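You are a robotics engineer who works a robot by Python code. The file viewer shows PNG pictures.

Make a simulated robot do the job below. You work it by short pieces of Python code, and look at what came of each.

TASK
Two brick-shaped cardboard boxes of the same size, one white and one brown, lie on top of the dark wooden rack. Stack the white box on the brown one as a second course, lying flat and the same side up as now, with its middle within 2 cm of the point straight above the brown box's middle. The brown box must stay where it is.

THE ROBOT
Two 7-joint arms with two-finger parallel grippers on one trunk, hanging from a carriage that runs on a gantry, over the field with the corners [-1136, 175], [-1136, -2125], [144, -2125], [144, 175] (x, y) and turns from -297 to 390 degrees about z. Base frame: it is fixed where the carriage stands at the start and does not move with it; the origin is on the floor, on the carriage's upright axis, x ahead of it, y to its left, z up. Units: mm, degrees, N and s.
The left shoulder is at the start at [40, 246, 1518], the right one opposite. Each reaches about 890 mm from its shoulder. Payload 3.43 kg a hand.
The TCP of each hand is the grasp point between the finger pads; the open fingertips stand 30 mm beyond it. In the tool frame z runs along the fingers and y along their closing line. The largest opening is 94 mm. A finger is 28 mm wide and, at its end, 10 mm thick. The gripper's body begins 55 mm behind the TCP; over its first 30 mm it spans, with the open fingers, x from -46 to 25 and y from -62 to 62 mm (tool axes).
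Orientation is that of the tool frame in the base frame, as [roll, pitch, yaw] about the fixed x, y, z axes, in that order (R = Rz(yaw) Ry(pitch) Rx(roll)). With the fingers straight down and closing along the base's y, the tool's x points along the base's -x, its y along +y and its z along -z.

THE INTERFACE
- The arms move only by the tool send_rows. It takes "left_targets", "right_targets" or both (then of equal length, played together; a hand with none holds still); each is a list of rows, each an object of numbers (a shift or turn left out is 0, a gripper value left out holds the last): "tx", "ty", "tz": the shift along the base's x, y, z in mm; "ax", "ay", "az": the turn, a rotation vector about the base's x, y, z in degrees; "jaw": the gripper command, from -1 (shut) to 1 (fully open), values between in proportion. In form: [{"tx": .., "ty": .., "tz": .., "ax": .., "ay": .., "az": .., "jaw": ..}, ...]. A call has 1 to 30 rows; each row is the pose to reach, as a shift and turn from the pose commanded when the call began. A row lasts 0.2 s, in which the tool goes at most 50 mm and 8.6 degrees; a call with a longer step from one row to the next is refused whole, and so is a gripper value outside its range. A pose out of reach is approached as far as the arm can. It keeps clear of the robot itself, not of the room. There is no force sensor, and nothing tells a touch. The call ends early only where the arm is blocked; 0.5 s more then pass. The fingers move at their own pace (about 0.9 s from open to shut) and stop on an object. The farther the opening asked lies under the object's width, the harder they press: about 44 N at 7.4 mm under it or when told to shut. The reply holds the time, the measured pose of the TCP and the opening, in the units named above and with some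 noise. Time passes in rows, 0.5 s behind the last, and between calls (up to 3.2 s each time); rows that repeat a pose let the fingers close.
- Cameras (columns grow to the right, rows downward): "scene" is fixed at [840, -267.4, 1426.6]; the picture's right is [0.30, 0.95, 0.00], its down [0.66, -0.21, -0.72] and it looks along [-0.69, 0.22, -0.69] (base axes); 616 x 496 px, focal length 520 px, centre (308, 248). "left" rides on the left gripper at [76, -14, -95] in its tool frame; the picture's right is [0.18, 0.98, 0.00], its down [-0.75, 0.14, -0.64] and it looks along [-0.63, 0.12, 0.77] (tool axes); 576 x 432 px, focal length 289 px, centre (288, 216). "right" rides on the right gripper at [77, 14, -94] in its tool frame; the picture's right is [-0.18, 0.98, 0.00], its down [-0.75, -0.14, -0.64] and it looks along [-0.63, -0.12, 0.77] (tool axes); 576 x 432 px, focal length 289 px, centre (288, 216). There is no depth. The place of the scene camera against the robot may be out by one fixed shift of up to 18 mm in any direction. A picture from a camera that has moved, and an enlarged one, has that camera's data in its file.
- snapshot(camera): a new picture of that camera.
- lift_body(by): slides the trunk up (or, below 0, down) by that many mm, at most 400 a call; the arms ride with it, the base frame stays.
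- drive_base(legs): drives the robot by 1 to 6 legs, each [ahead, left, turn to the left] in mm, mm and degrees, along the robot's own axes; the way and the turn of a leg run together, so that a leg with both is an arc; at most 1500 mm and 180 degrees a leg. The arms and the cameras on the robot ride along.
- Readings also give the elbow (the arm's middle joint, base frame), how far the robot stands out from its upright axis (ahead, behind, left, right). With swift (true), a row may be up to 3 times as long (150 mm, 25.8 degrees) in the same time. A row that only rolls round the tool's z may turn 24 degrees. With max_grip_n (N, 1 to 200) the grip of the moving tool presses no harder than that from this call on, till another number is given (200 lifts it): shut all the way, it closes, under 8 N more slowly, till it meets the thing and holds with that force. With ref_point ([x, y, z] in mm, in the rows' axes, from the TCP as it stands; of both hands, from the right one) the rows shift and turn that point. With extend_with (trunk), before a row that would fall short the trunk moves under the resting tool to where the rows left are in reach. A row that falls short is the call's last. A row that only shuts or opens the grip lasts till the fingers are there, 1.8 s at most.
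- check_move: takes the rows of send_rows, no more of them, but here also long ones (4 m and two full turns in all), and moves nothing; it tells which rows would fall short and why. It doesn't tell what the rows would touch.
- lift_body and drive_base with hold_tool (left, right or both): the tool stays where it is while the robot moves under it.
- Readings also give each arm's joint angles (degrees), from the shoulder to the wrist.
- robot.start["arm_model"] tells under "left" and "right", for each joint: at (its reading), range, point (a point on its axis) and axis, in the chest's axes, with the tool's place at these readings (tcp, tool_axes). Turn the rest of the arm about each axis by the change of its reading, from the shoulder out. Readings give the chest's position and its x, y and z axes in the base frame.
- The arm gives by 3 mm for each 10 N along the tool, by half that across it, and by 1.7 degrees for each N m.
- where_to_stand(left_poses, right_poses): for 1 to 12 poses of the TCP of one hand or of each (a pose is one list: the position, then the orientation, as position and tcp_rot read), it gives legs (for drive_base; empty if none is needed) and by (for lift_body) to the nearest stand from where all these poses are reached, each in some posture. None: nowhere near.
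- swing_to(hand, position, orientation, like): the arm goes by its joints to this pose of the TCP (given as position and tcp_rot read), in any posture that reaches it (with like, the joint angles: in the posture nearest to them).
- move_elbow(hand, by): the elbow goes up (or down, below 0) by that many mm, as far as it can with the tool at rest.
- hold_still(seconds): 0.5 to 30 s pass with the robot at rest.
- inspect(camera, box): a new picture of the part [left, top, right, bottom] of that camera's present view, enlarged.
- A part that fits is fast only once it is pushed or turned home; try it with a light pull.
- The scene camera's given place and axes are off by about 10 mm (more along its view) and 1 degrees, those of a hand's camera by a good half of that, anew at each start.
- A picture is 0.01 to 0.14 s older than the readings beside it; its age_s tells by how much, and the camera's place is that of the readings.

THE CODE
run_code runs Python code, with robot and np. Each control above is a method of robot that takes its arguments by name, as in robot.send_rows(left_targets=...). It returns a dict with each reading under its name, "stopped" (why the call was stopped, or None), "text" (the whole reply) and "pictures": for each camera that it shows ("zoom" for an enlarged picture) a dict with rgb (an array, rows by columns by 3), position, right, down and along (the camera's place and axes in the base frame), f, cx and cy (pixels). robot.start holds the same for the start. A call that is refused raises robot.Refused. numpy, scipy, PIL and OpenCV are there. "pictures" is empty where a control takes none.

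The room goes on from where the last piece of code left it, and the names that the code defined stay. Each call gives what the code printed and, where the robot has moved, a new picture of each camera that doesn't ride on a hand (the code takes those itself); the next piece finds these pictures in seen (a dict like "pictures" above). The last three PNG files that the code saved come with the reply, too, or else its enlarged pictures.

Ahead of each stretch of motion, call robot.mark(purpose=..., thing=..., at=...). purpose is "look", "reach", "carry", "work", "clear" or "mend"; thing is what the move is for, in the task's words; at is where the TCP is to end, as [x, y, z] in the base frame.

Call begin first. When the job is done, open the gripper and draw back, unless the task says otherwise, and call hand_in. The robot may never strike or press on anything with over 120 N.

Request:
begin()

```text
The code runs in /workdir/runs/start0.
t: 0.0
left_position: [460.1, 56.7, 1059.8]
left_tcp_rot: [-180.0, 0.0, 179.9]
left_gripper_width: 93.9
left_joint angles: [11.0, -5.4, -22.8, 91.6, -2.7, -103.9, 26.1]
left_elbow: [130.9, 201.5, 1195.3]
right_position: [432.5, -330.9, 1017.3]
right_tcp_rot: [-180.0, 0.0, -180.0]
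right_gripper_width: 94.0
right_joint angles: [1.4, 0.5, 11.8, 97.6, 1.0, -99.1, -12.8]
right_elbow: [78.4, -254.9, 1180.0]
trunk travel left (down, up): [-752.0, 29.0]
robot x, y, heading: [0.5, 2.3, 0.0]
stands out: [511.0, 94.0, 309.0, 393.0]
chest position: [0.3, 0.3, 1518.6]
chest axes: [[1.0, 0.0, 0.0], [0.0, 1.0, 0.0], [0.0, 0.0, 1.0]]
at 0 s; pictures: scene
```

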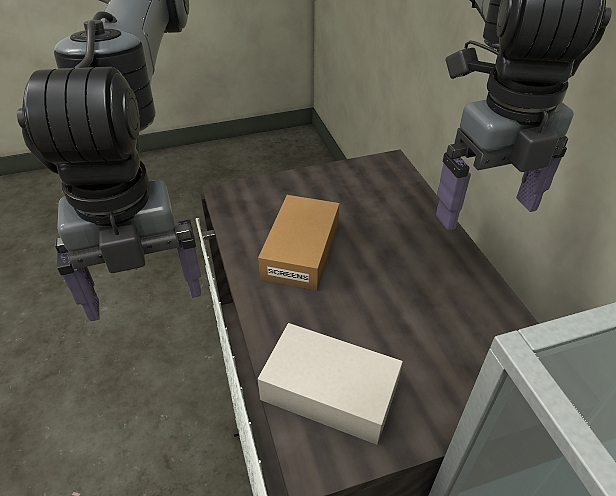

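```python
from PIL import Image
print({k:v for k,v in robot.start.items() if k not in('pictures',)})
P={}
for c in ['scene','left','right']:
    r=robot.snapshot(camera=c)
    p=r['pictures'][c]; P[c]=p
    print(c,{k:v for k,v in p.items() if k!='rgb'})
    Image.fromarray(p['rgb']).resize((p['rgb'].shape[1]*2,p['rgb'].shape[0]*2),Image.LANCZOS).save(f'{c}0.png')
```

```text
{'stopped': None, 'text': 't: 0.0\nleft_position: [460.1, 56.7, 1059.8]\nleft_tcp_rot: [-180.0, 0.0, 179.9]\nleft_gripper_width: 93.9\nleft_joint angles: [11.0, -5.4, -22.8, 91.6, -2.7, -103.9, 26.1]\nleft_elbow: [130.9, 201.5, 1195.3]\nright_position: [432.5, -330.9, 1017.3]\nright_tcp_rot: [-180.0, 0.0, -180.0]\nright_gripper_width: 94.0\nright_joint angles: [1.4, 0.5, 11.8, 97.6, 1.0, -99.1, -12.8]\nright_elbow: [78.4, -254.9, 1180.0]\ntrunk travel left (down, up): [-752.0, 29.0]\nrobot x, y, heading: [0.5, 2.3, 0.0]\nstands out: [511.0, 94.0, 309.0, 393.0]\nchest position: [0.3, 0.3, 1518.6]\nchest axes: [[1.0, 0.0, 0.0], [0.0, 1.0, 0.0], [0.0, 0.0, 1.0]]', 't': 0.0, 'left_position': [460.1, 56.7, 1059.8], 'left_tcp_rot': [-180.0, 0.0, 179.9], 'left_gripper_width': 93.9, 'left_joint angles': [11.0, -5.4, -22.8, 91.6, -2.7, -103.9, 26.1], 'left_elbow': [130.9, 201.5, 1195.3], 'right_position': [432.5, -330.9, 1017.3], 'right_tcp_rot': [-180.0, 0.0, -180.0], 'right_gripper_width': 94.0, 'right_joint angles': [1.4, 0.5, 11.8, 97.6, 1.0, -99.1, -12.8], 'right_elbow': [78.4, -254.9, 1180.0], 'trunk travel left (down, up)': [-752.0, 29.0], 'robot x, y, heading': [0.5, 2.3, 0.0], 'stands out': [511.0, 94.0, 309.0, 393.0], 'chest position': [0.3, 0.3, 1518.6], 'chest axes': [[1.0, 0.0, 0.0], [0.0, 1.0, 0.0], [0.0, 0.0, 1.0]], 'arm_model': {'left': {'at': [11.0, -5.42, -22.83, 91.64, -2.73, -103.89, 26.07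], 'range': [[-66.0, 170.0], [-23.0, 147.0], [-147.0, 147.0], [2.0, 144.0], [-84.0, 84.0], [-115.0, 115.0], [-172.0, 172.0]], 'point': [[40.0, 173.2, 0.0], [40.0, 246.2, 0.0], [59.3, 236.6, -99.3], [132.4, 202.1, -324.4], [391.6, 90.3, -286.9], [459.8, 57.0, -268.2], [459.8, 57.0, -323.2]], 'axis': [[0.0, -1.0, 0.0], [0.9816, 0.0, 0.1908], [-0.19, 0.0945, 0.9772], [-0.3974, -0.9176, 0.0114], [-0.2156, 0.1055, 0.9708], [-0.4394, -0.8983, 0.0], [-0.0001, 0.0, 1.0]], 'slides': [False, False, False, False, False, False, False], 'tcp': [459.8, 56.9, -458.2], 'tool_axes': [[-1.0, 0.0, -0.0001], [0.0, 1.0, 0.0], [0.0001, 0.0, -1.0]]}, 'right': {'at': [1.4, 0.46, 11.82, 97.61, 1.02, -99.08, -12.83], 'range': [[-66.0, 170.0], [-23.0, 147.0], [-147.0, 147.0], [2.0, 144.0], [-84.0, 84.0], [-115.0, 115.0], [-172.0, 172.0]], 'point': [[40.0, -173.2, 0.0], [40.0, -246.2, 0.0], [42.5, -247.0, -101.6], [78.9, -255.3, -337.9], [357.3, -313.6, -324.1], [432.5, -330.7, -311.8], [432.5, -330.7, -366.8]], 'axis': [[0.0, -1.0, 0.0], [-0.9997, 0.0, -0.0245], [0.0245, -0.008, -0.9997], [-0.205, -0.9788, 0.0028], [0.1538, -0.0351, -0.9875], [-0.2221, -0.975, 0.0], [-0.0001, 0.0, -1.0]], 'slides': [False, False, False, False, False, False, False], 'tcp': [432.5, -330.7, -501.8], 'tool_axes': [[-1.0, 0.0, 0.0001], [0.0, 1.0, 0.0], [-0.0001, 0.0, -1.0]]}}}
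scene {'position': array([ 840. , -267.4, 1426.6]), 'right': array([0.302 , 0.9533, 0.    ]), 'down': array([ 0.6617, -0.2096, -0.7199]), 'along': array([-0.6863,  0.2174, -0.6941]), 'f': 520.0, 'cx': 308.0, 'cy': 248.0, 'age_s': 0.027}
left {'position': array([ 383.5,   42.8, 1155.2]), 'right': array([-1.856e-01,  9.826e-01,  9.000e-04]), 'down': array([0.7531, 0.1417, 0.6424]), 'along': array([ 0.6311,  0.12  , -0.7664]), 'f': 289.1, 'cx': 288.0, 'cy': 216.0, 'age_s': 0.028}
right {'position': array([ 354.1, -316. , 1109.1]), 'right': array([1.844e-01, 9.828e-01, 1.000e-04]), 'down': array([ 0.7541, -0.1416,  0.6414]), 'along': array([ 0.6304, -0.1182, -0.7672]), 'f': 289.1, 'cx': 288.0, 'cy': 216.0, 'age_s': 0.033}
at 0 s; pictures: scene0.png, left0.png, right0.png
```

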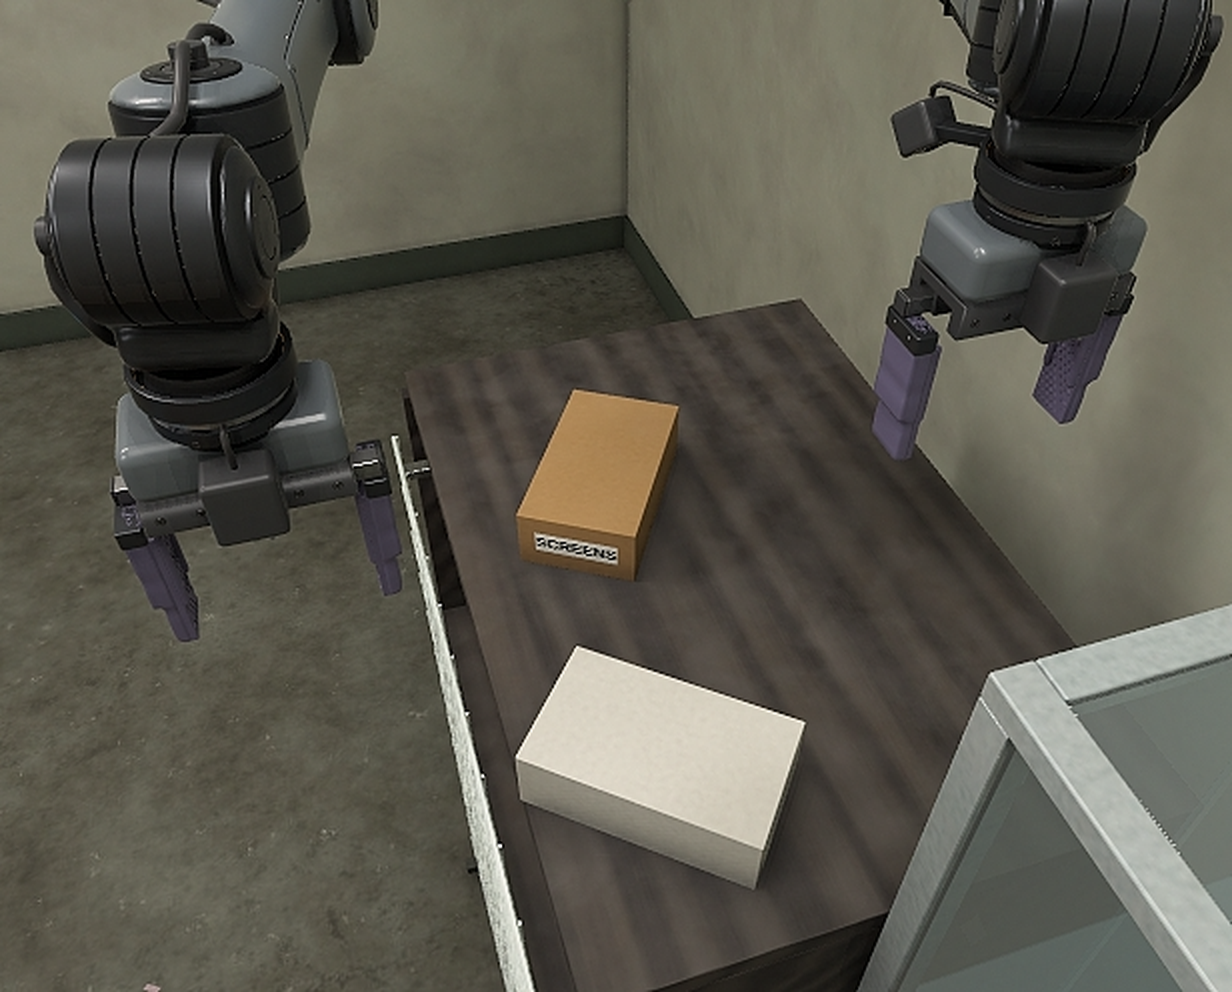

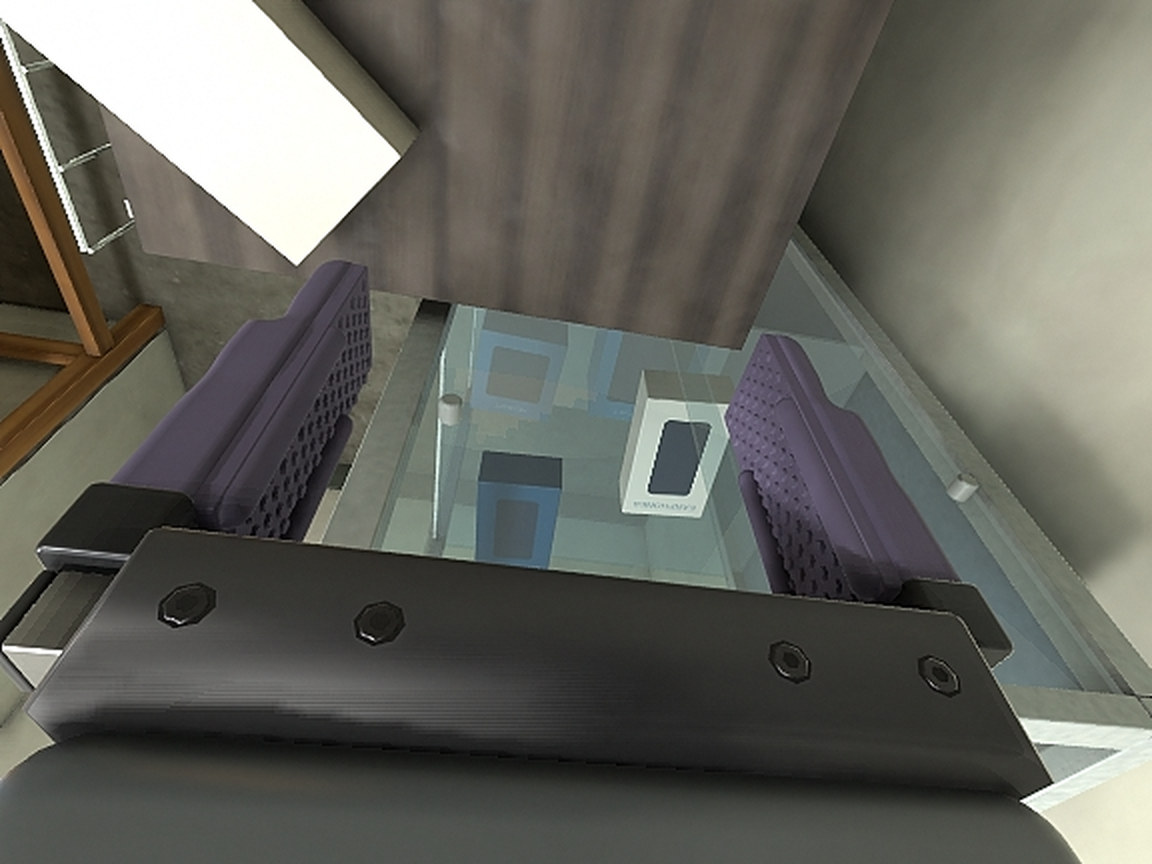

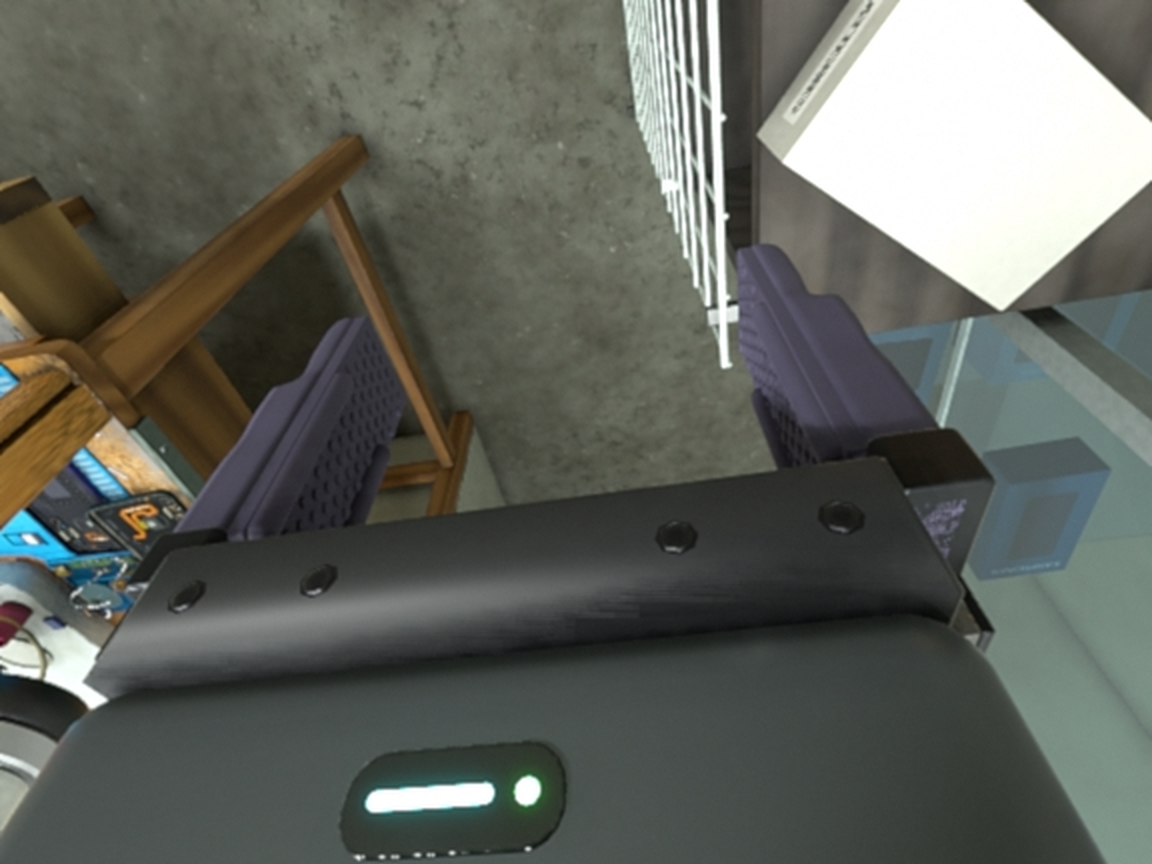

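```python
Z={}
for n,c,b in [('w','scene',[245,305,425,450]),('b','scene',[230,180,370,300])]:
    r=robot.inspect(camera=c,box=b)
    p=r['pictures']['zoom']; Z[n]=p
    print(n,p['rgb'].shape,{k:v for k,v in p.items() if k!='rgb'})
    Image.fromarray(p['rgb']).save(f'z{n}.png')
```

```text
w (496, 616, 3) {'position': array([ 840. , -267.4, 1426.6]), 'right': array([0.302 , 0.9533, 0.    ]), 'down': array([ 0.6617, -0.2096, -0.7199]), 'along': array([-0.6863,  0.2174, -0.6941]), 'f': 1778.8, 'cx': 215.6, 'cy': -195.0, 'age_s': 0.027}
b (496, 616, 3) {'position': array([ 840. , -267.4, 1426.6]), 'right': array([0.302 , 0.9533, 0.    ]), 'down': array([ 0.6617, -0.2096, -0.7199]), 'along': array([-0.6863,  0.2174, -0.6941]), 'f': 2149.4, 'cx': 341.1, 'cy': 281.1, 'age_s': 0.027}
at 0 s; pictures: zw.png, zb.png
```

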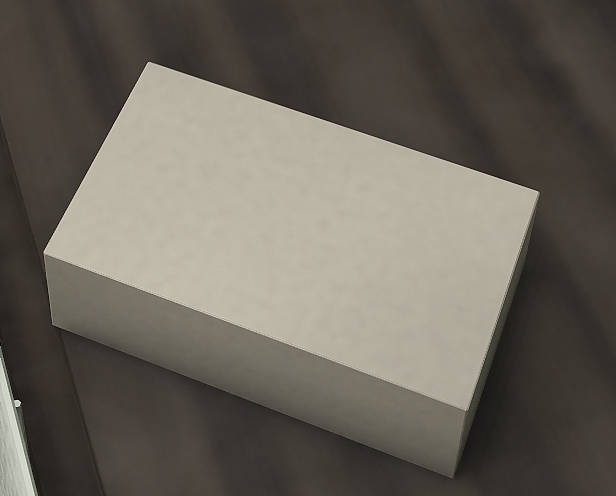

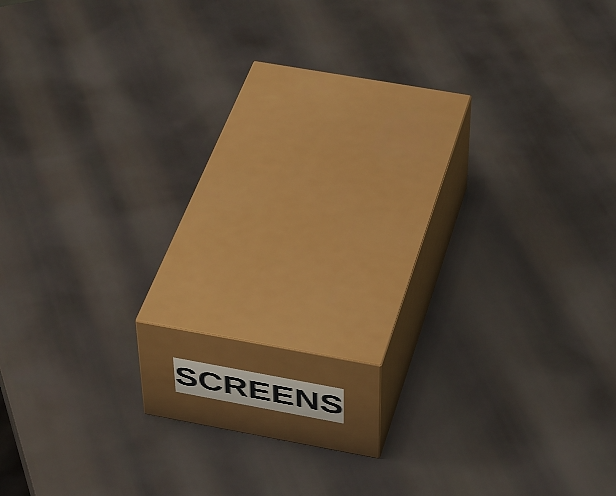

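```python
from scipy.optimize import least_squares
from scipy.spatial.transform import Rotation as Rot
def proj(p,X,d=None):
    X=np.atleast_2d(X).astype(float)
    pos=p['position']; M=np.array([p['right'],p['down'],p['along']])
    if d is not None:
        pos=pos+d[:3]; M=M@Rot.from_rotvec(np.radians(d[3:6])).as_matrix().T
    v=(X-pos)@M.T
    return np.c_[p['cx']+p['f']*v[:,0]/v[:,2],p['cy']+p['f']*v[:,1]/v[:,2]]
def ray(p,u,v):
    d=p['along']+p['right']*(u-p['cx'])/p['f']+p['down']*(v-p['cy'])/p['f']
    return p['position'],d/np.linalg.norm(d)
def atz(p,u,v,z):
    o,d=ray(p,u,v); return o+d*(z-o[2])/d[2]
def tri(rs):
    A=np.zeros((3,3));b=np.zeros(3)
    for o,d in rs:
        m=np.eye(3)-np.outer(d,d);A+=m;b+=m@o
    X=np.linalg.solve(A,b)
    return X,[np.linalg.norm(np.cross(X-o,d)) for o,d in rs]
print('C',tri([ray(Z['w'],467,410),ray(P['left'],297/2,265/2),ray(P['right'],1001/2,310/2)]))
print('C',tri([ray(P['left'],297/2,265/2),ray(P['right'],1001/2,310/2)]))
print('B',tri([ray(Z['w'],539,191),ray(P['left'],401/2,157/2)]))
print('D',tri([ray(Z['w'],44,251),ray(P['right'],783/2,161/2)]))
def corner(b,L,W,H,z0,sx,sy,top):
    a=np.radians(b[2]);u=np.array([np.cos(a),np.sin(a),0]);v=np.array([-np.sin(a),np.cos(a),0])
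    return np.array([b[0],b[1],z0+H*top])+u*sx*L/2+v*sy*W/2
# white: u from D to C (towards +y +x) ; v left of it (towards -x): A,B
obs=[('s',Z['w'],'w',(-1,1,1),(149,62)),('s',Z['w'],'w',(1,1,1),(539,191)),('s',Z['w'],'w',(1,-1,1),(467,410)),('s',Z['w'],'w',(-1,-1,1),(44,251)),('s',Z['w'],'w',(-1,-1,0),(53,324)),('s',Z['w'],'w',(1,-1,0),(454,478)),
('l',P['left'],'w',(1,1,1),(401/2,157/2)),('l',P['left'],'w',(1,-1,1),(297/2,265/2)),('l',P['left'],'w',(1,1,0),(420/2,130/2)),
('r',P['right'],'w',(-1,-1,1),(783/2,161/2)),('r',P['right'],'w',(1,-1,1),(1001/2,310/2)),('r',P['right'],'w',(-1,-1,0),(757/2,135/2)),
('s',Z['b'],'b',(1,-1,1),(136,320)),('s',Z['b'],'b',(1,1,1),(383,366)),('s',Z['b'],'b',(-1,1,1),(471,95)),('s',Z['b'],'b',(-1,-1,1),(254,61)),('s',Z['b'],'b',(1,-1,0),(144,413)),('s',Z['b'],'b',(1,1,0),(380,458))]
def res(x,obs=obs):
    L,W,H,z0=x[:4];B={'w':x[4:7],'b':x[7:10]};D={'s':x[10:16],'l':x[16:22],'r':x[22:28]}
    r=[]
    for c,p,b,k,uv in obs:
        r+=list((proj(p,corner(B[b],L,W,H,z0,*k),D[c])[0]-np.array(uv))/(1.0 if c=='s' else 0.7))
    r+=list(D['s']/np.array([8,8,8,.7,.7,.7]))+list(D['l']/np.array([4,4,4,.4,.4,.4]))+list(D['r']/np.array([4,4,4,.4,.4,.4]))
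    return np.array(r)
x0=np.r_[180,100,50,800,450,-100,50,200,-50,-30,np.zeros(18)]
s=least_squares(res,x0);np.set_printoptions(precision=1,suppress=True,linewidth=160)
print(s.x);print(s.fun);print(np.sqrt(np.diag(np.linalg.inv(s.jac.T@s.jac))))
X=s.x
```

```text
C (array([563.86223709, -94.36794897, 807.57618722]), [np.float64(11.713037894834256), np.float64(6.733483791710778), np.float64(8.708153791175253)])
C (array([ 563.8075518 , -101.18448134,  804.82043059]), [np.float64(4.272600406486517), np.float64(4.272600406486639)])
B (array([489.52469139, -27.64064454, 822.59592647]), [np.float64(6.761075548107882), np.float64(6.761075548107958)])
D (array([ 451.15414321, -222.72156151,  803.86300122]), [np.float64(7.3984231871988175), np.float64(7.398423187198834)])
[ 172.4  101.4   55.   748.   473.4 -130.    50.2  187.4  -86.4  -31.6   -1.9  -10.   -11.4   -0.1   -0.2    0.2   -1.1    3.6   -2.3    0.3   -0.1    0.1
    1.5   -1.1    5.2    0.2   -0.2   -0. ]
[ 0.  -1.1  0.5  0.3  0.2 -0.3  0.1  1.  -0.   0.  -0.8 -0.1 -0.1 -1.   0.1 -0.1  0.2  1.1 -0.1  0.3  0.4  0.4 -0.3 -0.5  0.1  0.5 -1.  -0.4  0.2  0.4 -0.3
 -0.3  0.8 -0.   0.2 -0.1 -0.2 -1.2 -1.4 -0.1 -0.3  0.3 -0.3  0.9 -0.6  0.9 -0.2  0.1  0.4 -0.3  1.3  0.4 -0.5 -0. ]
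[2.  1.2 0.8 6.2 3.1 3.1 0.3 4.3 3.8 0.4 5.8 4.3 4.6 0.2 0.1 0.3 3.2 3.5 3.4 0.4 0.3 0.3 3.2 3.4 3.3 0.3 0.3 0.3]
at 0 s; pictures: none, as the robot has not moved
```

```python
def corr(p,d):
    q=dict(p); Rm=Rot.from_rotvec(np.radians(d[3:6])).as_matrix()
    q['position']=p['position']+d[:3]
    for k in('right','down','along'): q[k]=Rm@p[k]
    return q
S=corr(P['scene'],X[10:16]);Lc=corr(P['left'],X[16:22]);Rc=corr(P['right'],X[22:28])
z0=X[3]
for n,uv in dict(far_front=(407,368),far_back=(800,299),back=(1075,645),near=(885,912),near2=(640,990),front=(575,990)).items(): print(n,atz(S,uv[0]/2,uv[1]/2,z0))
print('L rack corners',atz(Lc,143/2,252/2,z0),atz(Lc,742/2,350/2,z0))
print('grid end top',tri([ray(Lc,88/2,251/2),ray(Rc,726/2,366/2)]))
# showcase post
for z in (900,950,1000,1050,1100,1150):
    print(z,'S top corner',atz(S,990/2,672/2,z),'S far',atz(S,1232/2,607/2,z),'L',atz(Lc,1030/2,720/2,z),atz(Lc,1150/2,728/2,z))
for z in (0,200,400,600,750,900):
    print(z,'S post',atz(S,862/2,990/2,z),'L post',atz(Lc,420/2,300/2,z),atz(Lc,310/2,535/2,z),'R',atz(Rc,1000/2,318/2,z),atz(Rc,1150/2,440/2,z))
for n,c,b in [('f1','scene',[410,110,590,250]),('f2','scene',[40,200,220,340])]:
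    r=robot.inspect(camera=c,box=b)
    p=r['pictures']['zoom']; Z[n]=p
    Image.fromarray(p['rgb']).resize((1232,992),Image.LANCZOS).save(f'z{n}.png')
```

```text
far_front [ -67.1 -225.   748. ]
far_back [-62.6 224.6 748. ]
back [456.5 227.8 748. ]
near [606.9 -21.1 748. ]
near2 [ 605.8 -189.   748. ]
front [ 593.8 -227.4  748. ]
L rack corners [ 606.8 -226.4  748. ] [606.  230.1 748. ]
grid end top (array([ 604. , -252.3,  764.5]), [np.float64(0.16127380602776517), np.float64(0.16127380602764968)])
900 S top corner [545.7  51.3 900. ] S far [547.2 227.  900. ] L [878.2 602.9 900. ] [873.3 737.7 900. ]
950 S top corner [574.1  19.4 950. ] S far [575.5 178.1 950. ] L [780.1 492.8 950. ] [776.3 601.  950. ]
1000 S top corner [ 602.5  -12.5 1000. ] S far [ 603.7  129.1 1000. ] L [ 682.1  382.8 1000. ] [ 679.2  464.3 1000. ]
1050 S top corner [ 630.8  -44.4 1050. ] S far [ 631.9   80.2 1050. ] L [ 584.1  272.8 1050. ] [ 582.1  327.6 1050. ]
1100 S top corner [ 659.2  -76.3 1100. ] S far [ 660.2   31.2 1100. ] L [ 486.1  162.7 1100. ] [ 485.1  190.9 1100. ]
1150 S top corner [ 687.6 -108.2 1150. ] S far [ 688.4  -17.7 1150. ] L [ 388.1   52.7 1150. ] [ 388.    54.2 1150. ]
0 S post [432.1 187.9   0. ] L post [1026.8 -170.     0. ] [1886.2 -486.9    0. ] R [1132.7  475.4    0. ] [1579.4  951.9    0. ]
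200 S post [489.4 122.2 200. ] L post [ 915.  -132.5  200. ] [1625.3 -394.4  200. ] R [993.2 333.2 200. ] [1359.7  724.1  200. ]
400 S post [546.8  56.4 400. ] L post [803.2 -94.9 400. ] [1364.5 -301.8  400. ] R [853.7 190.9 400. ] [1140.1  496.4  400. ]
600 S post [604.2  -9.3 600. ] L post [691.5 -57.4 600. ] [1103.6 -209.3  600. ] R [714.3  48.7 600. ] [920.4 268.6 600. ]
750 S post [647.3 -58.7 750. ] L post [607.6 -29.2 750. ] [ 907.9 -140.   750. ] R [609.7 -58.  750. ] [755.7  97.8 750. ]
900 S post [ 690.3 -108.   900. ] L post [523.8  -1.1 900. ] [712.3 -70.6 900. ] R [ 505.1 -164.7  900. ] [591. -73. 900.]
at 0 s; pictures: zf1.png, zf2.png
```

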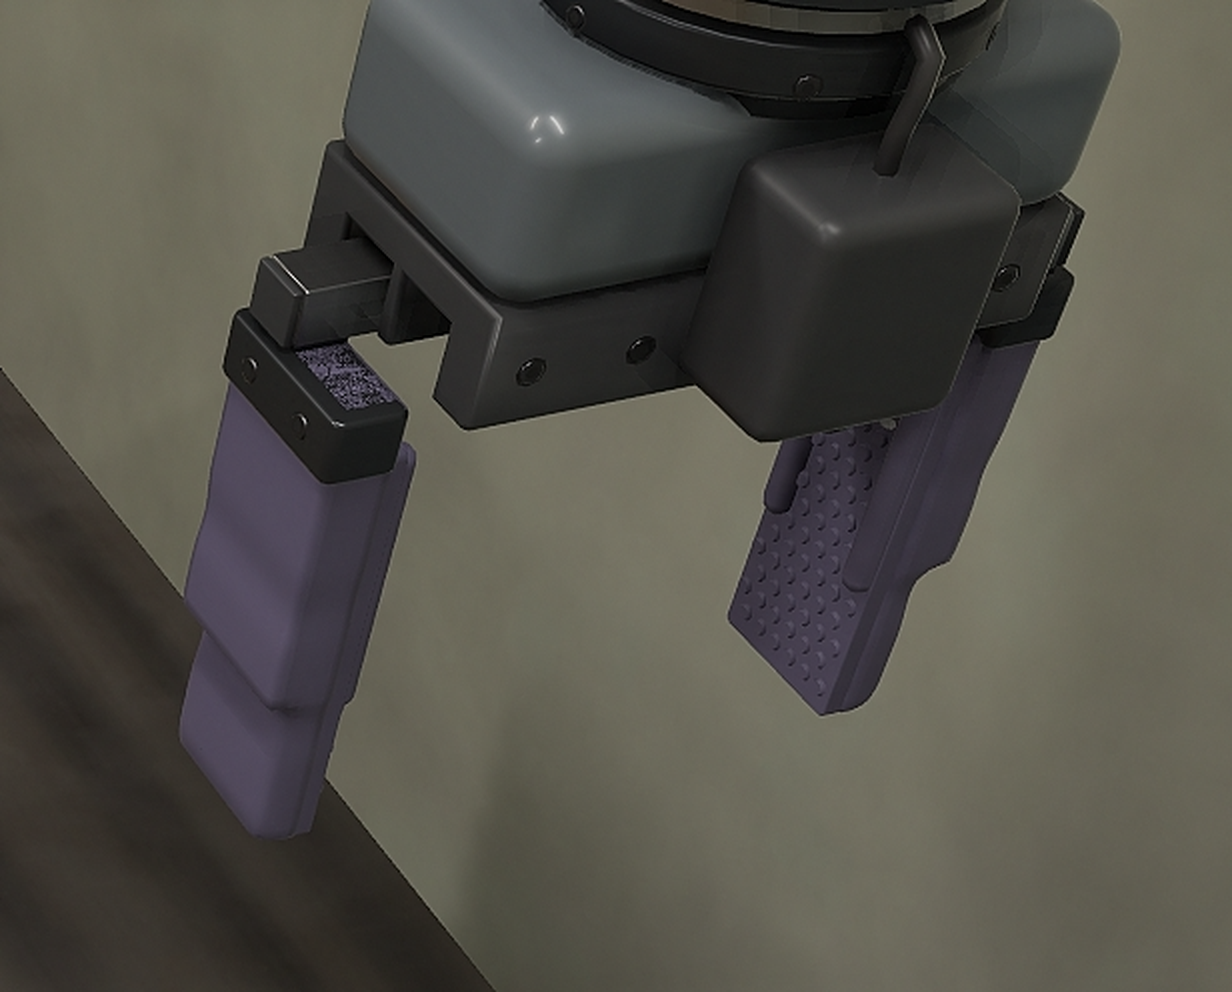

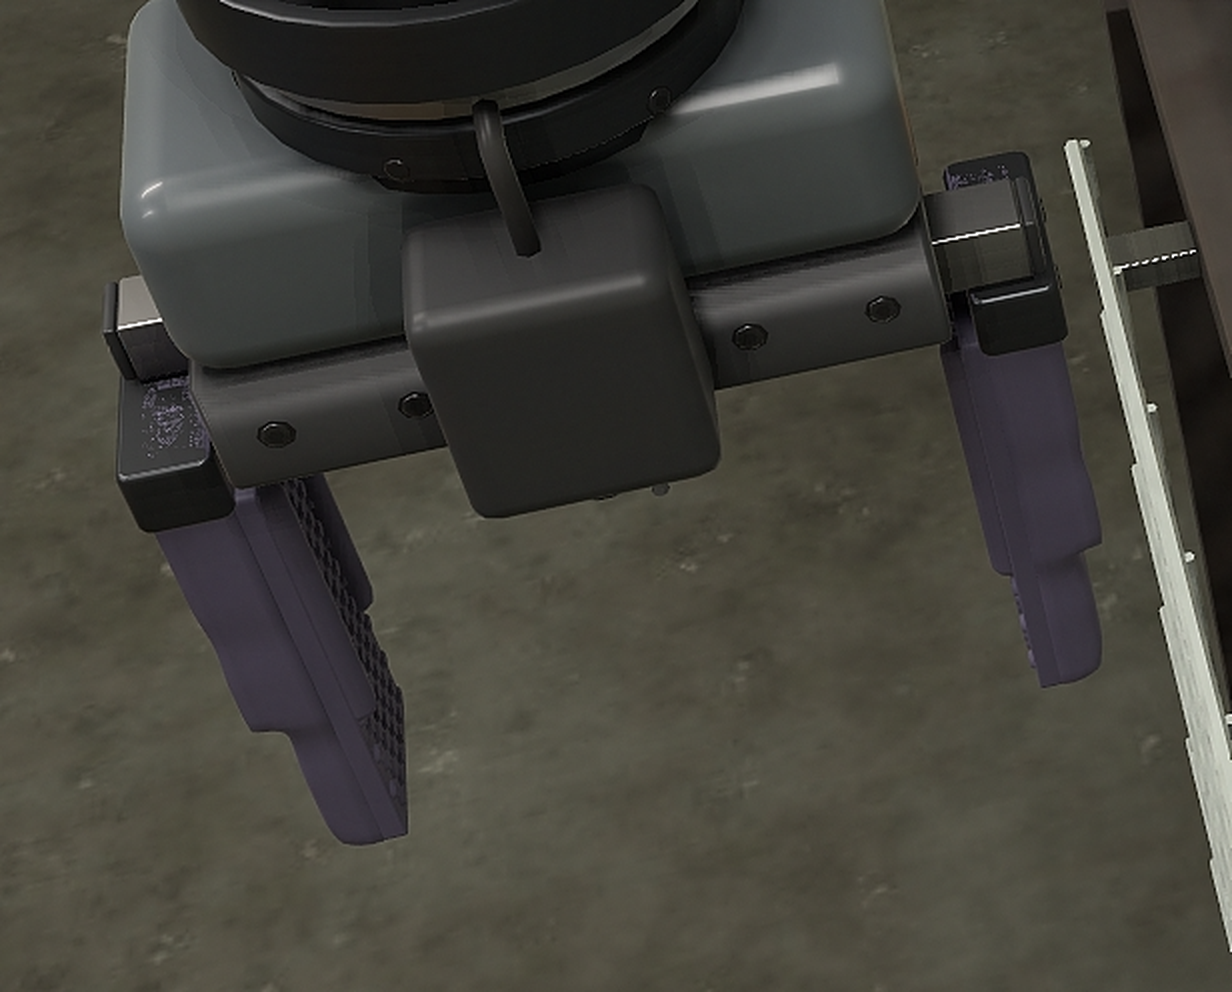

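```python
Lb,Wb,Hb,z0=X[:4]; wb=X[4:7].copy(); bb=X[7:10].copy()
TILT=15
def handpose(c,ang,zc,side,gap,tilt=TILT):
    # c: box middle xy, ang: long axis direction, zc: height of fingertip's inner edge, side +1 left / -1 right
    a=np.radians(ang); o=side*np.array([-np.sin(a),np.cos(a),0]); t=np.radians(tilt); up=np.array([0,0,1.])
    zt=-o*np.sin(t)-up*np.cos(t); xt=o*np.cos(t)-up*np.sin(t); yt=np.cross(zt,xt)
    cp=np.array([c[0],c[1],zc])+o*(Wb/2+gap)
    return cp-30*zt+14*xt, Rot.from_matrix(np.c_[xt,yt,zt])
def aslist(p): return [float(v) for v in np.r_[p[0],p[1].as_euler('xyz',degrees=True)]]
zc=z0+28
def keys(side):
    return [handpose(wb,wb[2],zc+90,side,25),handpose(wb,wb[2],zc,side,12),handpose(wb,wb[2],zc,side,-4),handpose(wb,wb[2],zc+90,side,-4),
      handpose((wb+bb)/2,(wb[2]+bb[2])/2,zc+95,side,-4),handpose(bb,bb[2],zc+90,side,-4),handpose(bb,bb[2],zc+55,side,-4),handpose(bb,bb[2],zc+55,side,15),handpose(bb,bb[2],zc+170,side,50)]
KL,KR=keys(1),keys(-1)
for a,b in zip(KL,KR): print(np.array(aslist(a)),np.array(aslist(b)))
r=robot.where_to_stand(left_poses=[aslist(p) for p in KL],right_poses=[aslist(p) for p in KR]); print(r['text'])
cur={'left':(np.array(robot.start['left_position']),Rot.from_euler('xyz',[180,0,180],degrees=True)),'right':(np.array(robot.start['right_position']),Rot.from_euler('xyz',[180,0,180],degrees=True))}
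def rows(poses,c):
    out=[]
    for p,R in poses:
        d=p-c[0]; rv=(R*c[1].inv()).as_rotvec(degrees=True)
        out.append(dict(tx=float(d[0]),ty=float(d[1]),tz=float(d[2]),ax=float(rv[0]),ay=float(rv[1]),az=float(rv[2])))
    return out
r=robot.check_move(left_targets=rows(KL,cur['left']),right_targets=rows(KR,cur['right'])); print(r['text'])
```

```text
[ 398.9  -68.   891.4 -180.    15.   140.2] [ 547.9 -192.   891.4  180.    15.   -39.8]
[ 408.9  -76.3  801.4 -180.    15.   140.2] [ 537.9 -183.7  801.4  180.    15.   -39.8]
[ 421.1  -86.5  801.4 -180.    15.   140.2] [ 525.6 -173.5  801.4  180.    15.   -39.8]
[ 421.1  -86.5  891.4 -180.    15.   140.2] [ 525.6 -173.5  891.4  180.    15.   -39.8]
[319.4 -41.1 896.4 180.   15.   99.3] [ 341.4 -175.3  896.4  180.    15.   -80.7]
[222.9 -28.4 891.4 180.   15.   58.4] [ 151.8 -144.3  891.4  180.    15.  -121.6]
[222.9 -28.4 856.4 180.   15.   58.4] [ 151.8 -144.3  856.4  180.    15.  -121.6]
[232.9 -12.2 856.4 180.   15.   58.4] [ 141.9 -160.5  856.4  180.    15.  -121.6]
[251.2  17.6 971.4 180.   15.   58.4] [ 123.5 -190.3  971.4  180.    15.  -121.6]
legs: [[141.3, -75.0, 0.0], [0.0, 0.0, 15.0]]
by: -100.0
left hand would fall short: row 3 (row 3: the arm would meet the robot's body; short by 16.0 mm and 0.0 degrees; another posture of the arm reaches the last pose; with extend_with the robot looks for a place from which the rows are in reach)
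right hand would fall short: row 2, 3, 4 (row 2: the arm is stretched; short by 92.0 mm and 0.0 degrees; another posture of the arm reaches the last pose; with extend_with the robot looks for a place from which the rows are in reach)
at 0 s; pictures: scene
```

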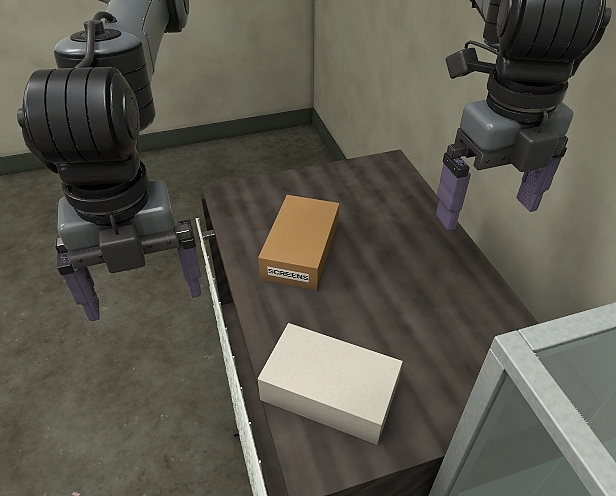

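```python
def emul(poses,bx,by,hd,dz):
    Rb=Rot.from_euler('z',hd,degrees=True).inv()
    return [(Rb.apply(p-np.array([bx,by,dz])),Rb*R) for p,R in poses]
for st in [(0,0,0,-150),(0,0,0,-200),(0,0,0,-250),(0,-100,0,-200),(0,-100,10,-200),(-50,-100,10,-250)]:
    r=robot.check_move(left_targets=rows(emul(KL,*st),cur['left']),right_targets=rows(emul(KR,*st),cur['right'])); print(st,r['text'])
print(r.keys())
```

```text
(0, 0, 0, -150) right hand would fall short: row 6, 7, 8, 9 (row 6: the arm would meet the robot's body; short by 39.0 mm and 8.0 degrees; the last pose is in reach with the trunk moved by -600.0 mm; with extend_with the robot looks for a place from which the rows are in reach)
(0, 0, 0, -200) left hand would fall short: row 9 (row 9: joint 6 at its end (1 is at the shoulder); short by 50.0 mm and 0.0 degrees; another posture of the arm reaches the last pose; with extend_with the robot looks for a place from which the rows are in reach)
right hand would fall short: row 5, 6, 7, 8, 9 (row 5: joint 6 at its end (1 is at the shoulder); short by 168.0 mm and 38.0 degrees; the last pose is in reach with the trunk moved by -550.0 mm; with extend_with the robot looks for a place from which the rows are in reach)
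(0, 0, 0, -250) left hand would fall short: row 4, 5, 6, 7, 8, 9 (row 4: the arm would meet the robot's body; short by 33.0 mm and 0.0 degrees; another posture of the arm reaches the last pose; with extend_with the robot looks for a place from which the rows are in reach)
right hand would fall short: row 1, 4, 5, 6, 7, 8, 9 (row 1: joint 6 at its end (1 is at the shoulder); short by 58.0 mm and 37.0 degrees; the last pose is in reach with the trunk moved by -500.0 mm; with extend_with the robot looks for a place from which the rows are in reach)
(0, -100, 0, -200) left hand would fall short: row 9 (row 9: joint 6 at its end (1 is at the shoulder); short by 62.0 mm and 0.0 degrees; another posture of the arm reaches the last pose; with extend_with the robot looks for a place from which the rows are in reach)
right hand would fall short: row 9 (row 9: joint 4 at its end (1 is at the shoulder); short by 69.0 mm and 0.0 degrees; the last pose is in reach with the trunk moved by -550.0 mm; with extend_with the robot looks for a place from which the rows are in reach)
(0, -100, 10, -200) left hand would fall short: row 9 (row 9: joint 6 at its end (1 is at the shoulder); short by 75.0 mm and 0.0 degrees; another posture of the arm reaches the last pose; with extend_with the robot looks for a place from which the rows are in reach)
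right hand would fall short: row 5, 9 (row 5: the arm would meet the robot's body; short by 166.0 mm and 37.0 degrees; the last pose is in reach with the trunk moved by -550.0 mm; with extend_with the robot looks for a place from which the rows are in reach)
(-50, -100, 10, -250) left hand would fall short: row 1, 2, 3, 4, 5, 6, 7, 8, 9 (row 1: the arm would meet the robot's body; short by 57.0 mm and 22.0 degrees; another posture of the arm reaches the last pose; with extend_with the robot looks for a place from which the rows are in reach)
right hand would fall short: row 1, 4, 5, 6, 7, 8, 9 (row 1: joint 6 at its end (1 is at the shoulder); short by 21.0 mm and 11.0 degrees; the last pose is in reach with the trunk moved by -400.0 mm; with extend_with the robot looks for a place from which the rows are in reach)
dict_keys(['stopped', 'text', 'left hand would fall short', 'right hand would fall short', 'pictures'])
at 0 s; pictures: scene
```

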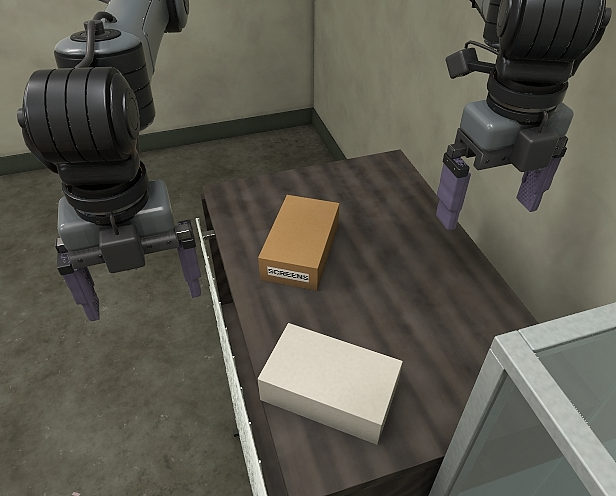

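```python
AM=robot.start['arm_model']
def rotm(a,th):
    K=np.array([[0,-a[2],a[1]],[a[2],0,-a[0]],[-a[1],a[0],0]]);return np.eye(3)+np.sin(th)*K+(1-np.cos(th))*K@K
for h in AM:
    m=AM[h]; m['_ax']=[np.array(a)/np.linalg.norm(a) for a in m['axis']]; m['_pt']=np.array(m['point'],float); m['_rg']=np.array(m['range'])
def fk(h,q):
    m=AM[h];R=np.eye(3);t=np.zeros(3);pts=[];axs=[]
    for i in range(7):
        a=m['_ax'][i];p=m['_pt'][i]
        pts.append(R@p+t);axs.append(R@a)
        Ri=rotm(a,np.radians(q[i]-m['at'][i])); t=R@(p-Ri@p)+t; R=R@Ri
    return R@np.array(m['tcp'])+t,R@np.array(m['tool_axes']).T,np.array(pts),np.array(axs)
def ik(h,p,R,q0,n=60):
    q=np.array(q0,float);rg=AM[h]['_rg'];mid=rg.mean(1);half=(rg[:,1]-rg[:,0])/2;Rt=R.as_matrix()
    for it in range(n):
        tp,tR,pts,axs=fk(h,q)
        e=np.r_[(p-tp)/300,Rot.from_matrix(Rt@tR.T).as_rotvec()]
        J=np.r_[np.cross(axs,tp-pts).T/300,axs.T]
        Ji=J.T@np.linalg.inv(J@J.T+1e-4*np.eye(6))
        x=(q-mid)/half
        g=-0.08*np.sign(x)*np.abs(x)**5 if it<n-6 else np.zeros(7)
        dq=Ji@e+(np.eye(7)-Ji@J)@g
        dq*=min(1,0.3/max(1e-9,np.abs(dq).max()))
        q=np.clip(q+np.degrees(dq),rg[:,0],rg[:,1])
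    tp,tR,pts,axs=fk(h,q)
    return q,np.linalg.norm(tp-p)+5*np.degrees(Rot.from_matrix(Rt@tR.T).magnitude()),np.r_[pts,[tp]]
def segd(A,B):
    a=np.concatenate([np.linspace(A[i],A[i+1],8) for i in range(len(A)-1)]);b=np.concatenate([np.linspace(B[i],B[i+1],8) for i in range(len(B)-1)])
    return np.linalg.norm(a[:,None]-b[None],axis=2).min()
CH=np.array([0.3,0.3,1518.4])
def evalst(st,KL,KR,verbose=False):
    ql=AM['left']['at'];qr=AM['right']['at'];worst=999;wd=999;err=0
    for a,b in zip(emul(KL,*st),emul(KR,*st)):
        ql,el,pl=ik('left',a[0]-CH,a[1],ql,30);qr,er,pr=ik('right',b[0]-CH,b[1],qr,30)
        mg=min(np.minimum(ql-AM['left']['_rg'][:,0],AM['left']['_rg'][:,1]-ql).min(),np.minimum(qr-AM['right']['_rg'][:,0],AM['right']['_rg'][:,1]-qr).min())
        d=segd(pl[[1,3,4,5]],pr[[1,3,4,5]])
        if verbose: print(ql,round(el),qr,round(er),round(d))
        worst=min(worst,mg);wd=min(wd,d);err=max(err,el,er)
    return round(worst,1),round(wd),round(err)
print(evalst((0,0,0,-150),KL,KR,True))
import itertools,time
t=time.time();out=[]
for st in itertools.product([-60,0,60,120],[0,-75,-150],[0,15],[-100,-150,-200]):
    out.append((evalst(st,KL[1:8],KR[1:8]),st))
out.sort(reverse=True)
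for o in out[:20]: print(o)
print(time.time()-t)
```

```text
[  5.6  -3.5 -39.2  94.8 -14.9 -86.2  14.7] 0 [  32.4   -9.    22.2   59.4  -47.3 -106.6 -105.2] 0 189
[ 10.8  -1.9 -44.5  77.3 -14.9 -70.8  20. ] 0 [ 34.8   0.2   6.5  38.5 -48.2 -83.4 -97.9] 0 227
[ 13.9  -3.3 -45.1  73.4 -17.4 -69.6  23.1] 0 [ 33.2  -0.1   5.9  40.9 -54.7 -83.5 -90.9] 0 211
[ 10.8  -6.1 -38.1  88.  -24.6 -84.7  23.7] 0 [  29.7  -13.    25.5   64.   -55.7 -110.2  -98.5] 0 161
[-11.2 -12.5 -21.3 105.8 -43.5 -93.4 -19.1] 0 [ -12.2  -21.5   12.5  116.   -15.5 -106.  -100.6] 0 226
[ -24.8  -13.4  -23.3  113.8  -36.9 -100.8  -67.5] 0 [-57.5 -10.5  -4.8 137.6 -13.8 -73.2 -51.8] 0 234
[-22.8  -8.6 -25.8 108.9 -29.6 -94.6 -70.2] 0 [-53.3   0.4  -5.8 131.3 -21.5 -68.1 -34.3] 0 234
[-23.2  -8.9 -23.9 110.  -24.  -95.2 -77.8] 0 [-53.2   7.6  -3.5 131.9 -32.6 -65.  -18.9] 0 272
[ -19.9   -8.7  -28.5  126.8   -4.3 -114.7  -92.5] 0 [-27.8  59.7 -23.8 144.  -71.2 -58.3  76.1] 128 355
(np.float64(0.0), 161, 128)
((np.float64(6.4), 176, 42), (-60, 0, 0, -100))
((np.float64(6.0), 209, 0), (60, -150, 15, -100))
((np.float64(4.4), 182, 0), (120, -75, 0, -100))
((np.float64(4.3), 190, 50), (-60, -75, 0, -100))
((np.float64(3.8), 213, 12), (-60, -150, 15, -100))
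((np.float64(3.8), 196, 0), (120, -150, 15, -150))
((np.float64(3.7), 219, 0), (120, -150, 0, -100))
((np.float64(3.4), 195, 0), (60, -150, 15, -150))
((np.float64(3.3), 221, 0), (60, -150, 0, -100))
((np.float64(3.2), 205, 0), (120, -150, 15, -100))
((np.float64(3.2), 200, 0), (0, -150, 15, -150))
((np.float64(3.2), 176, 0), (60, -75, 0, -150))
((np.float64(3.0), 171, 0), (120, -75, 0, -150))
((np.float64(2.9), 212, 0), (0, -150, 15, -100))
((np.float64(2.6), 197, 0), (60, -75, 0, -100))
((np.float64(2.6), 162, 0), (120, -75, 15, -150))
((np.float64(2.3), 207, 0), (0, -150, 0, -150))
((np.float64(2.3), 167, 0), (0, -75, 15, -150))
((np.float64(2.2), 202, 14), (0, -150, 0, -100))
((np.float64(2.0), 203, 0), (120, -150, 0, -150))
16.71758723258972
at 0 s; pictures: none, as the robot has not moved
```

```python
def path(side,tilt,lift_trunk,bulge=0,n=8):
    K=[handpose(wb,wb[2],zc+80,side,22,tilt),handpose(wb,wb[2],zc,side,12,tilt),handpose(wb,wb[2],zc,side,-5,tilt)]
    K2=[]
    for s in np.linspace(0,1,n+1):
        b=wb+(bb-wb)*s; b[1]+=bulge*np.sin(np.pi*s)
        K2.append(handpose(b,b[2],zc+80-lift_trunk,side,-5,tilt))
    K2+=[handpose(bb,bb[2],zc+55-lift_trunk,side,-5,tilt),handpose(bb,bb[2],zc+55-lift_trunk,side,20,tilt)]
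    return K+K2
for tilt in (12,15):
  for st,lt in [((0,0,0,-150),80),((0,0,0,-130),80),((0,-100,0,-150),80),((0,-100,0,-150),0),((0,-120,10,-150),80),((0,-120,10,-150),0)]:
    a,b=path(1,tilt,lt),path(-1,tilt,lt)
    r=robot.check_move(left_targets=rows(emul(a,*st),cur['left']),right_targets=rows(emul(b,*st),cur['right'])); print(tilt,st,lt,evalst(st,a,b),r['text'])
evalst((0,0,0,-150),path(1,15,80),path(-1,15,80),True)
evalst((0,-100,0,-150),path(1,15,80),path(-1,15,80),True)
```

```text
12 (0, 0, 0, -150) 80 (np.float64(8.3), 185, 0) right hand would fall short: row 8, 9, 10, 11, 12, 13, 14 (row 8: the arm would meet the robot's body; short by 12.0 mm and 3.0 degrees; another posture of the arm reaches the last pose; with extend_with the robot looks for a place from which the rows are in reach)
12 (0, 0, 0, -130) 80 (np.float64(12.7), 196, 0) every row is in reach
12 (0, -100, 0, -150) 80 (np.float64(10.9), 210, 0) every row is in reach
12 (0, -100, 0, -150) 0 (np.float64(4.8), 202, 0) right hand would fall short: row 5, 6, 7, 8, 9, 10, 11, 12, 13, 14 (row 5: the arm would meet the robot's body; short by 41.0 mm and 9.0 degrees; another posture of the arm reaches the last pose; with extend_with the robot looks for a place from which the rows are in reach)
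12 (0, -120, 10, -150) 80 (np.float64(10.8), 210, 0) every row is in reach
12 (0, -120, 10, -150) 0 (np.float64(6.3), 190, 0) every row is in reach
15 (0, 0, 0, -150) 80 (np.float64(3.1), 192, 0) right hand would fall short: row 7, 8, 9, 10, 11, 12, 13, 14 (row 7: the arm would meet the robot's body; short by 11.0 mm and 3.0 degrees; another posture of the arm reaches the last pose; with extend_with the robot looks for a place from which the rows are in reach)
15 (0, 0, 0, -130) 80 (np.float64(8.9), 205, 0) every row is in reach
15 (0, -100, 0, -150) 80 (np.float64(9.1), 232, 0) right hand would fall short: row 6 (row 6: the arm would meet the robot's body; short by 34.0 mm and 8.0 degrees; another posture of the arm reaches the last pose; with extend_with the robot looks for a place from which the rows are in reach)
15 (0, -100, 0, -150) 0 (np.float64(2.5), 215, 0) left hand would fall short: row 8 (row 8: the arm would meet the robot's body; short by 18.0 mm and 7.0 degrees; another posture of the arm reaches the last pose; with extend_with the robot looks for a place from which the rows are in reach)
right hand would fall short: row 5, 6, 7, 8, 9, 10, 11, 12, 13, 14 (row 5: the arm would meet the robot's body; short by 43.0 mm and 10.0 degrees; another posture of the arm reaches the last pose; with extend_with the robot looks for a place from which the rows are in reach)
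15 (0, -120, 10, -150) 80 (np.float64(7.8), 227, 0) right hand would fall short: row 6 (row 6: the arm would meet the robot's body; short by 30.0 mm and 7.0 degrees; another posture of the arm reaches the last pose; with extend_with the robot looks for a place from which the rows are in reach)
15 (0, -120, 10, -150) 0 (np.float64(4.3), 197, 0) left hand would fall short: row 7 (row 7: the arm would meet the robot's body; short by 11.0 mm and 4.0 degrees; another posture of the arm reaches the last pose; with extend_with the robot looks for a place from which the rows are in reach)
[  6.3  -3.3 -39.6  92.8 -15.1 -84.5  15.3] 0 [  32.1   -8.2   21.4   57.8  -48.6 -104.7 -103.6] 0 192
[ 10.9  -1.9 -44.5  77.3 -15.1 -70.7  20.2] 0 [ 35.1   0.4   6.2  38.1 -49.  -83.  -97. ] 0 228
[ 14.1  -3.4 -45.1  73.1 -17.6 -69.6  23.3] 0 [ 33.2   0.    5.7  40.8 -55.4 -83.3 -90.1] 0 211
[ 15.   -2.8 -45.9  72.9 -20.1 -69.2  26.5] 0 [ 34.1   0.8   4.4  39.3 -57.7 -81.8 -87.4] 0 215
[ 12.2   0.7 -44.8  78.4 -29.9 -69.   24.9] 0 [ 22.5  -4.1  15.3  57.3 -64.7 -90.3 -77. ] 0 223
[ 10.2   3.5 -43.8  82.5 -39.3 -68.2  23.1] 0 [ 11.5 -11.   21.9  74.3 -59.7 -95.1 -78.3] 0 227
[  8.7   5.6 -43.1  85.5 -48.  -67.3  20.9] 0 [  1.3 -15.6  23.   87.7 -52.5 -94.7 -78.9] 0 232
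[  7.7   7.2 -42.9  87.7 -55.8 -66.2  18.3] 0 [ -8.7 -18.6  21.9  98.1 -47.2 -91.7 -76.2] 0 232
[  7.4   8.6 -43.8  89.3 -62.8 -64.9  15.9] 0 [-18.6 -19.9  19.8 106.1 -45.5 -86.6 -68.7] 0 232
[  8.9  10.4 -47.3  90.5 -68.7 -62.4  15.1] 0 [-28.7 -16.   14.9 112.  -48.9 -78.8 -51.4] 0 232
[ 13.3  13.2 -55.4  91.7 -72.3 -57.6  16.2] 0 [-38.9  -0.4   1.2 117.2 -41.6 -67.8 -29.7] 0 232
[ 20.3  15.6 -67.3  93.2 -72.6 -51.2  17.8] 0 [-46.1  15.2 -14.5 121.1 -17.8 -60.  -21.2] 0 232
[ 22.   16.2 -72.1  89.4 -64.8 -48.3  13.3] 0 [-41.7  21.4 -20.3 116.3 -15.7 -56.1 -15. ] 0 232
[ 25.2  19.4 -74.4  90.6 -64.3 -44.4  14.3] 0 [-42.   29.3 -22.2 117.3 -17.2 -52.5  -6.9] 0 282
[ -4.   -1.5 -23.6 103.6 -19.  -86.    2.4] 0 [ 33.4 -12.5  11.3  52.9 -47.5 -99.9 -93.4] 0 240
[  0.7   3.  -29.3  88.9 -18.7 -72.4   8.5] 0 [ 38.7  -5.8  -3.7  31.6 -44.2 -77.6 -90.8] 0 260
[  3.9   2.4 -30.5  85.6 -20.6 -71.8  11.6] 0 [ 37.1  -5.8  -5.6  34.1 -50.3 -77.2 -83.5] 0 232
[  4.7   3.1 -31.1  85.4 -23.1 -71.4  14.7] 0 [ 38.2  -5.2  -7.1  32.4 -52.3 -75.4 -81. ] 0 232
[  1.3   5.1 -27.9  89.5 -34.3 -71.1  12.7] 0 [ 25.7  -5.9  -1.2  51.6 -63.6 -81.9 -63.2] 0 232
[ -1.3   6.5 -24.9  92.5 -45.3 -70.4  10.7] 0 [ 13.4  -9.9   4.9  68.4 -64.2 -87.8 -57.5] 0 232
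[ -3.2   7.5 -22.5  94.6 -55.4 -69.7   8.3] 0 [  1.7 -12.5   5.3  82.6 -58.6 -88.8 -55.4] 0 232
[ -4.4   8.6 -21.2  96.  -64.7 -68.8   6.3] 0 [ -8.8 -11.7   1.4  93.5 -53.3 -85.8 -49.1] 0 232
[ -3.3  12.2 -24.4  97.2 -72.7 -65.6   7.6] 0 [-17.8  -6.3  -5.8 101.9 -48.5 -80.3 -37.4] 0 232
[  2.3  20.7 -36.4  99.1 -74.9 -57.6  12.1] 0 [-24.    4.8 -17.4 108.7 -39.1 -73.5 -22.6] 0 232
[ 10.6  28.  -51.7 101.5 -72.4 -49.8  14.1] 0 [-25.5  18.5 -33.9 113.7 -20.5 -68.3 -10.7] 0 232
[ 18.7  31.7 -65.5 103.7 -69.8 -44.8  13.5] 0 [-21.2  28.7 -54.9 115.9   6.  -65.7  -4.8] 0 232
[ 20.6  31.9 -70.6  99.7 -62.5 -42.7   9.2] 0 [-19.5  28.4 -55.8 111.2   3.9 -62.2  -2. ] 0 232
[ 23.7  34.9 -73.   99.8 -61.2 -38.8   9.1] 0 [-20.   33.  -56.9 113.2   3.  -60.2   1.4] 0 282
at 0 s; pictures: scene
```

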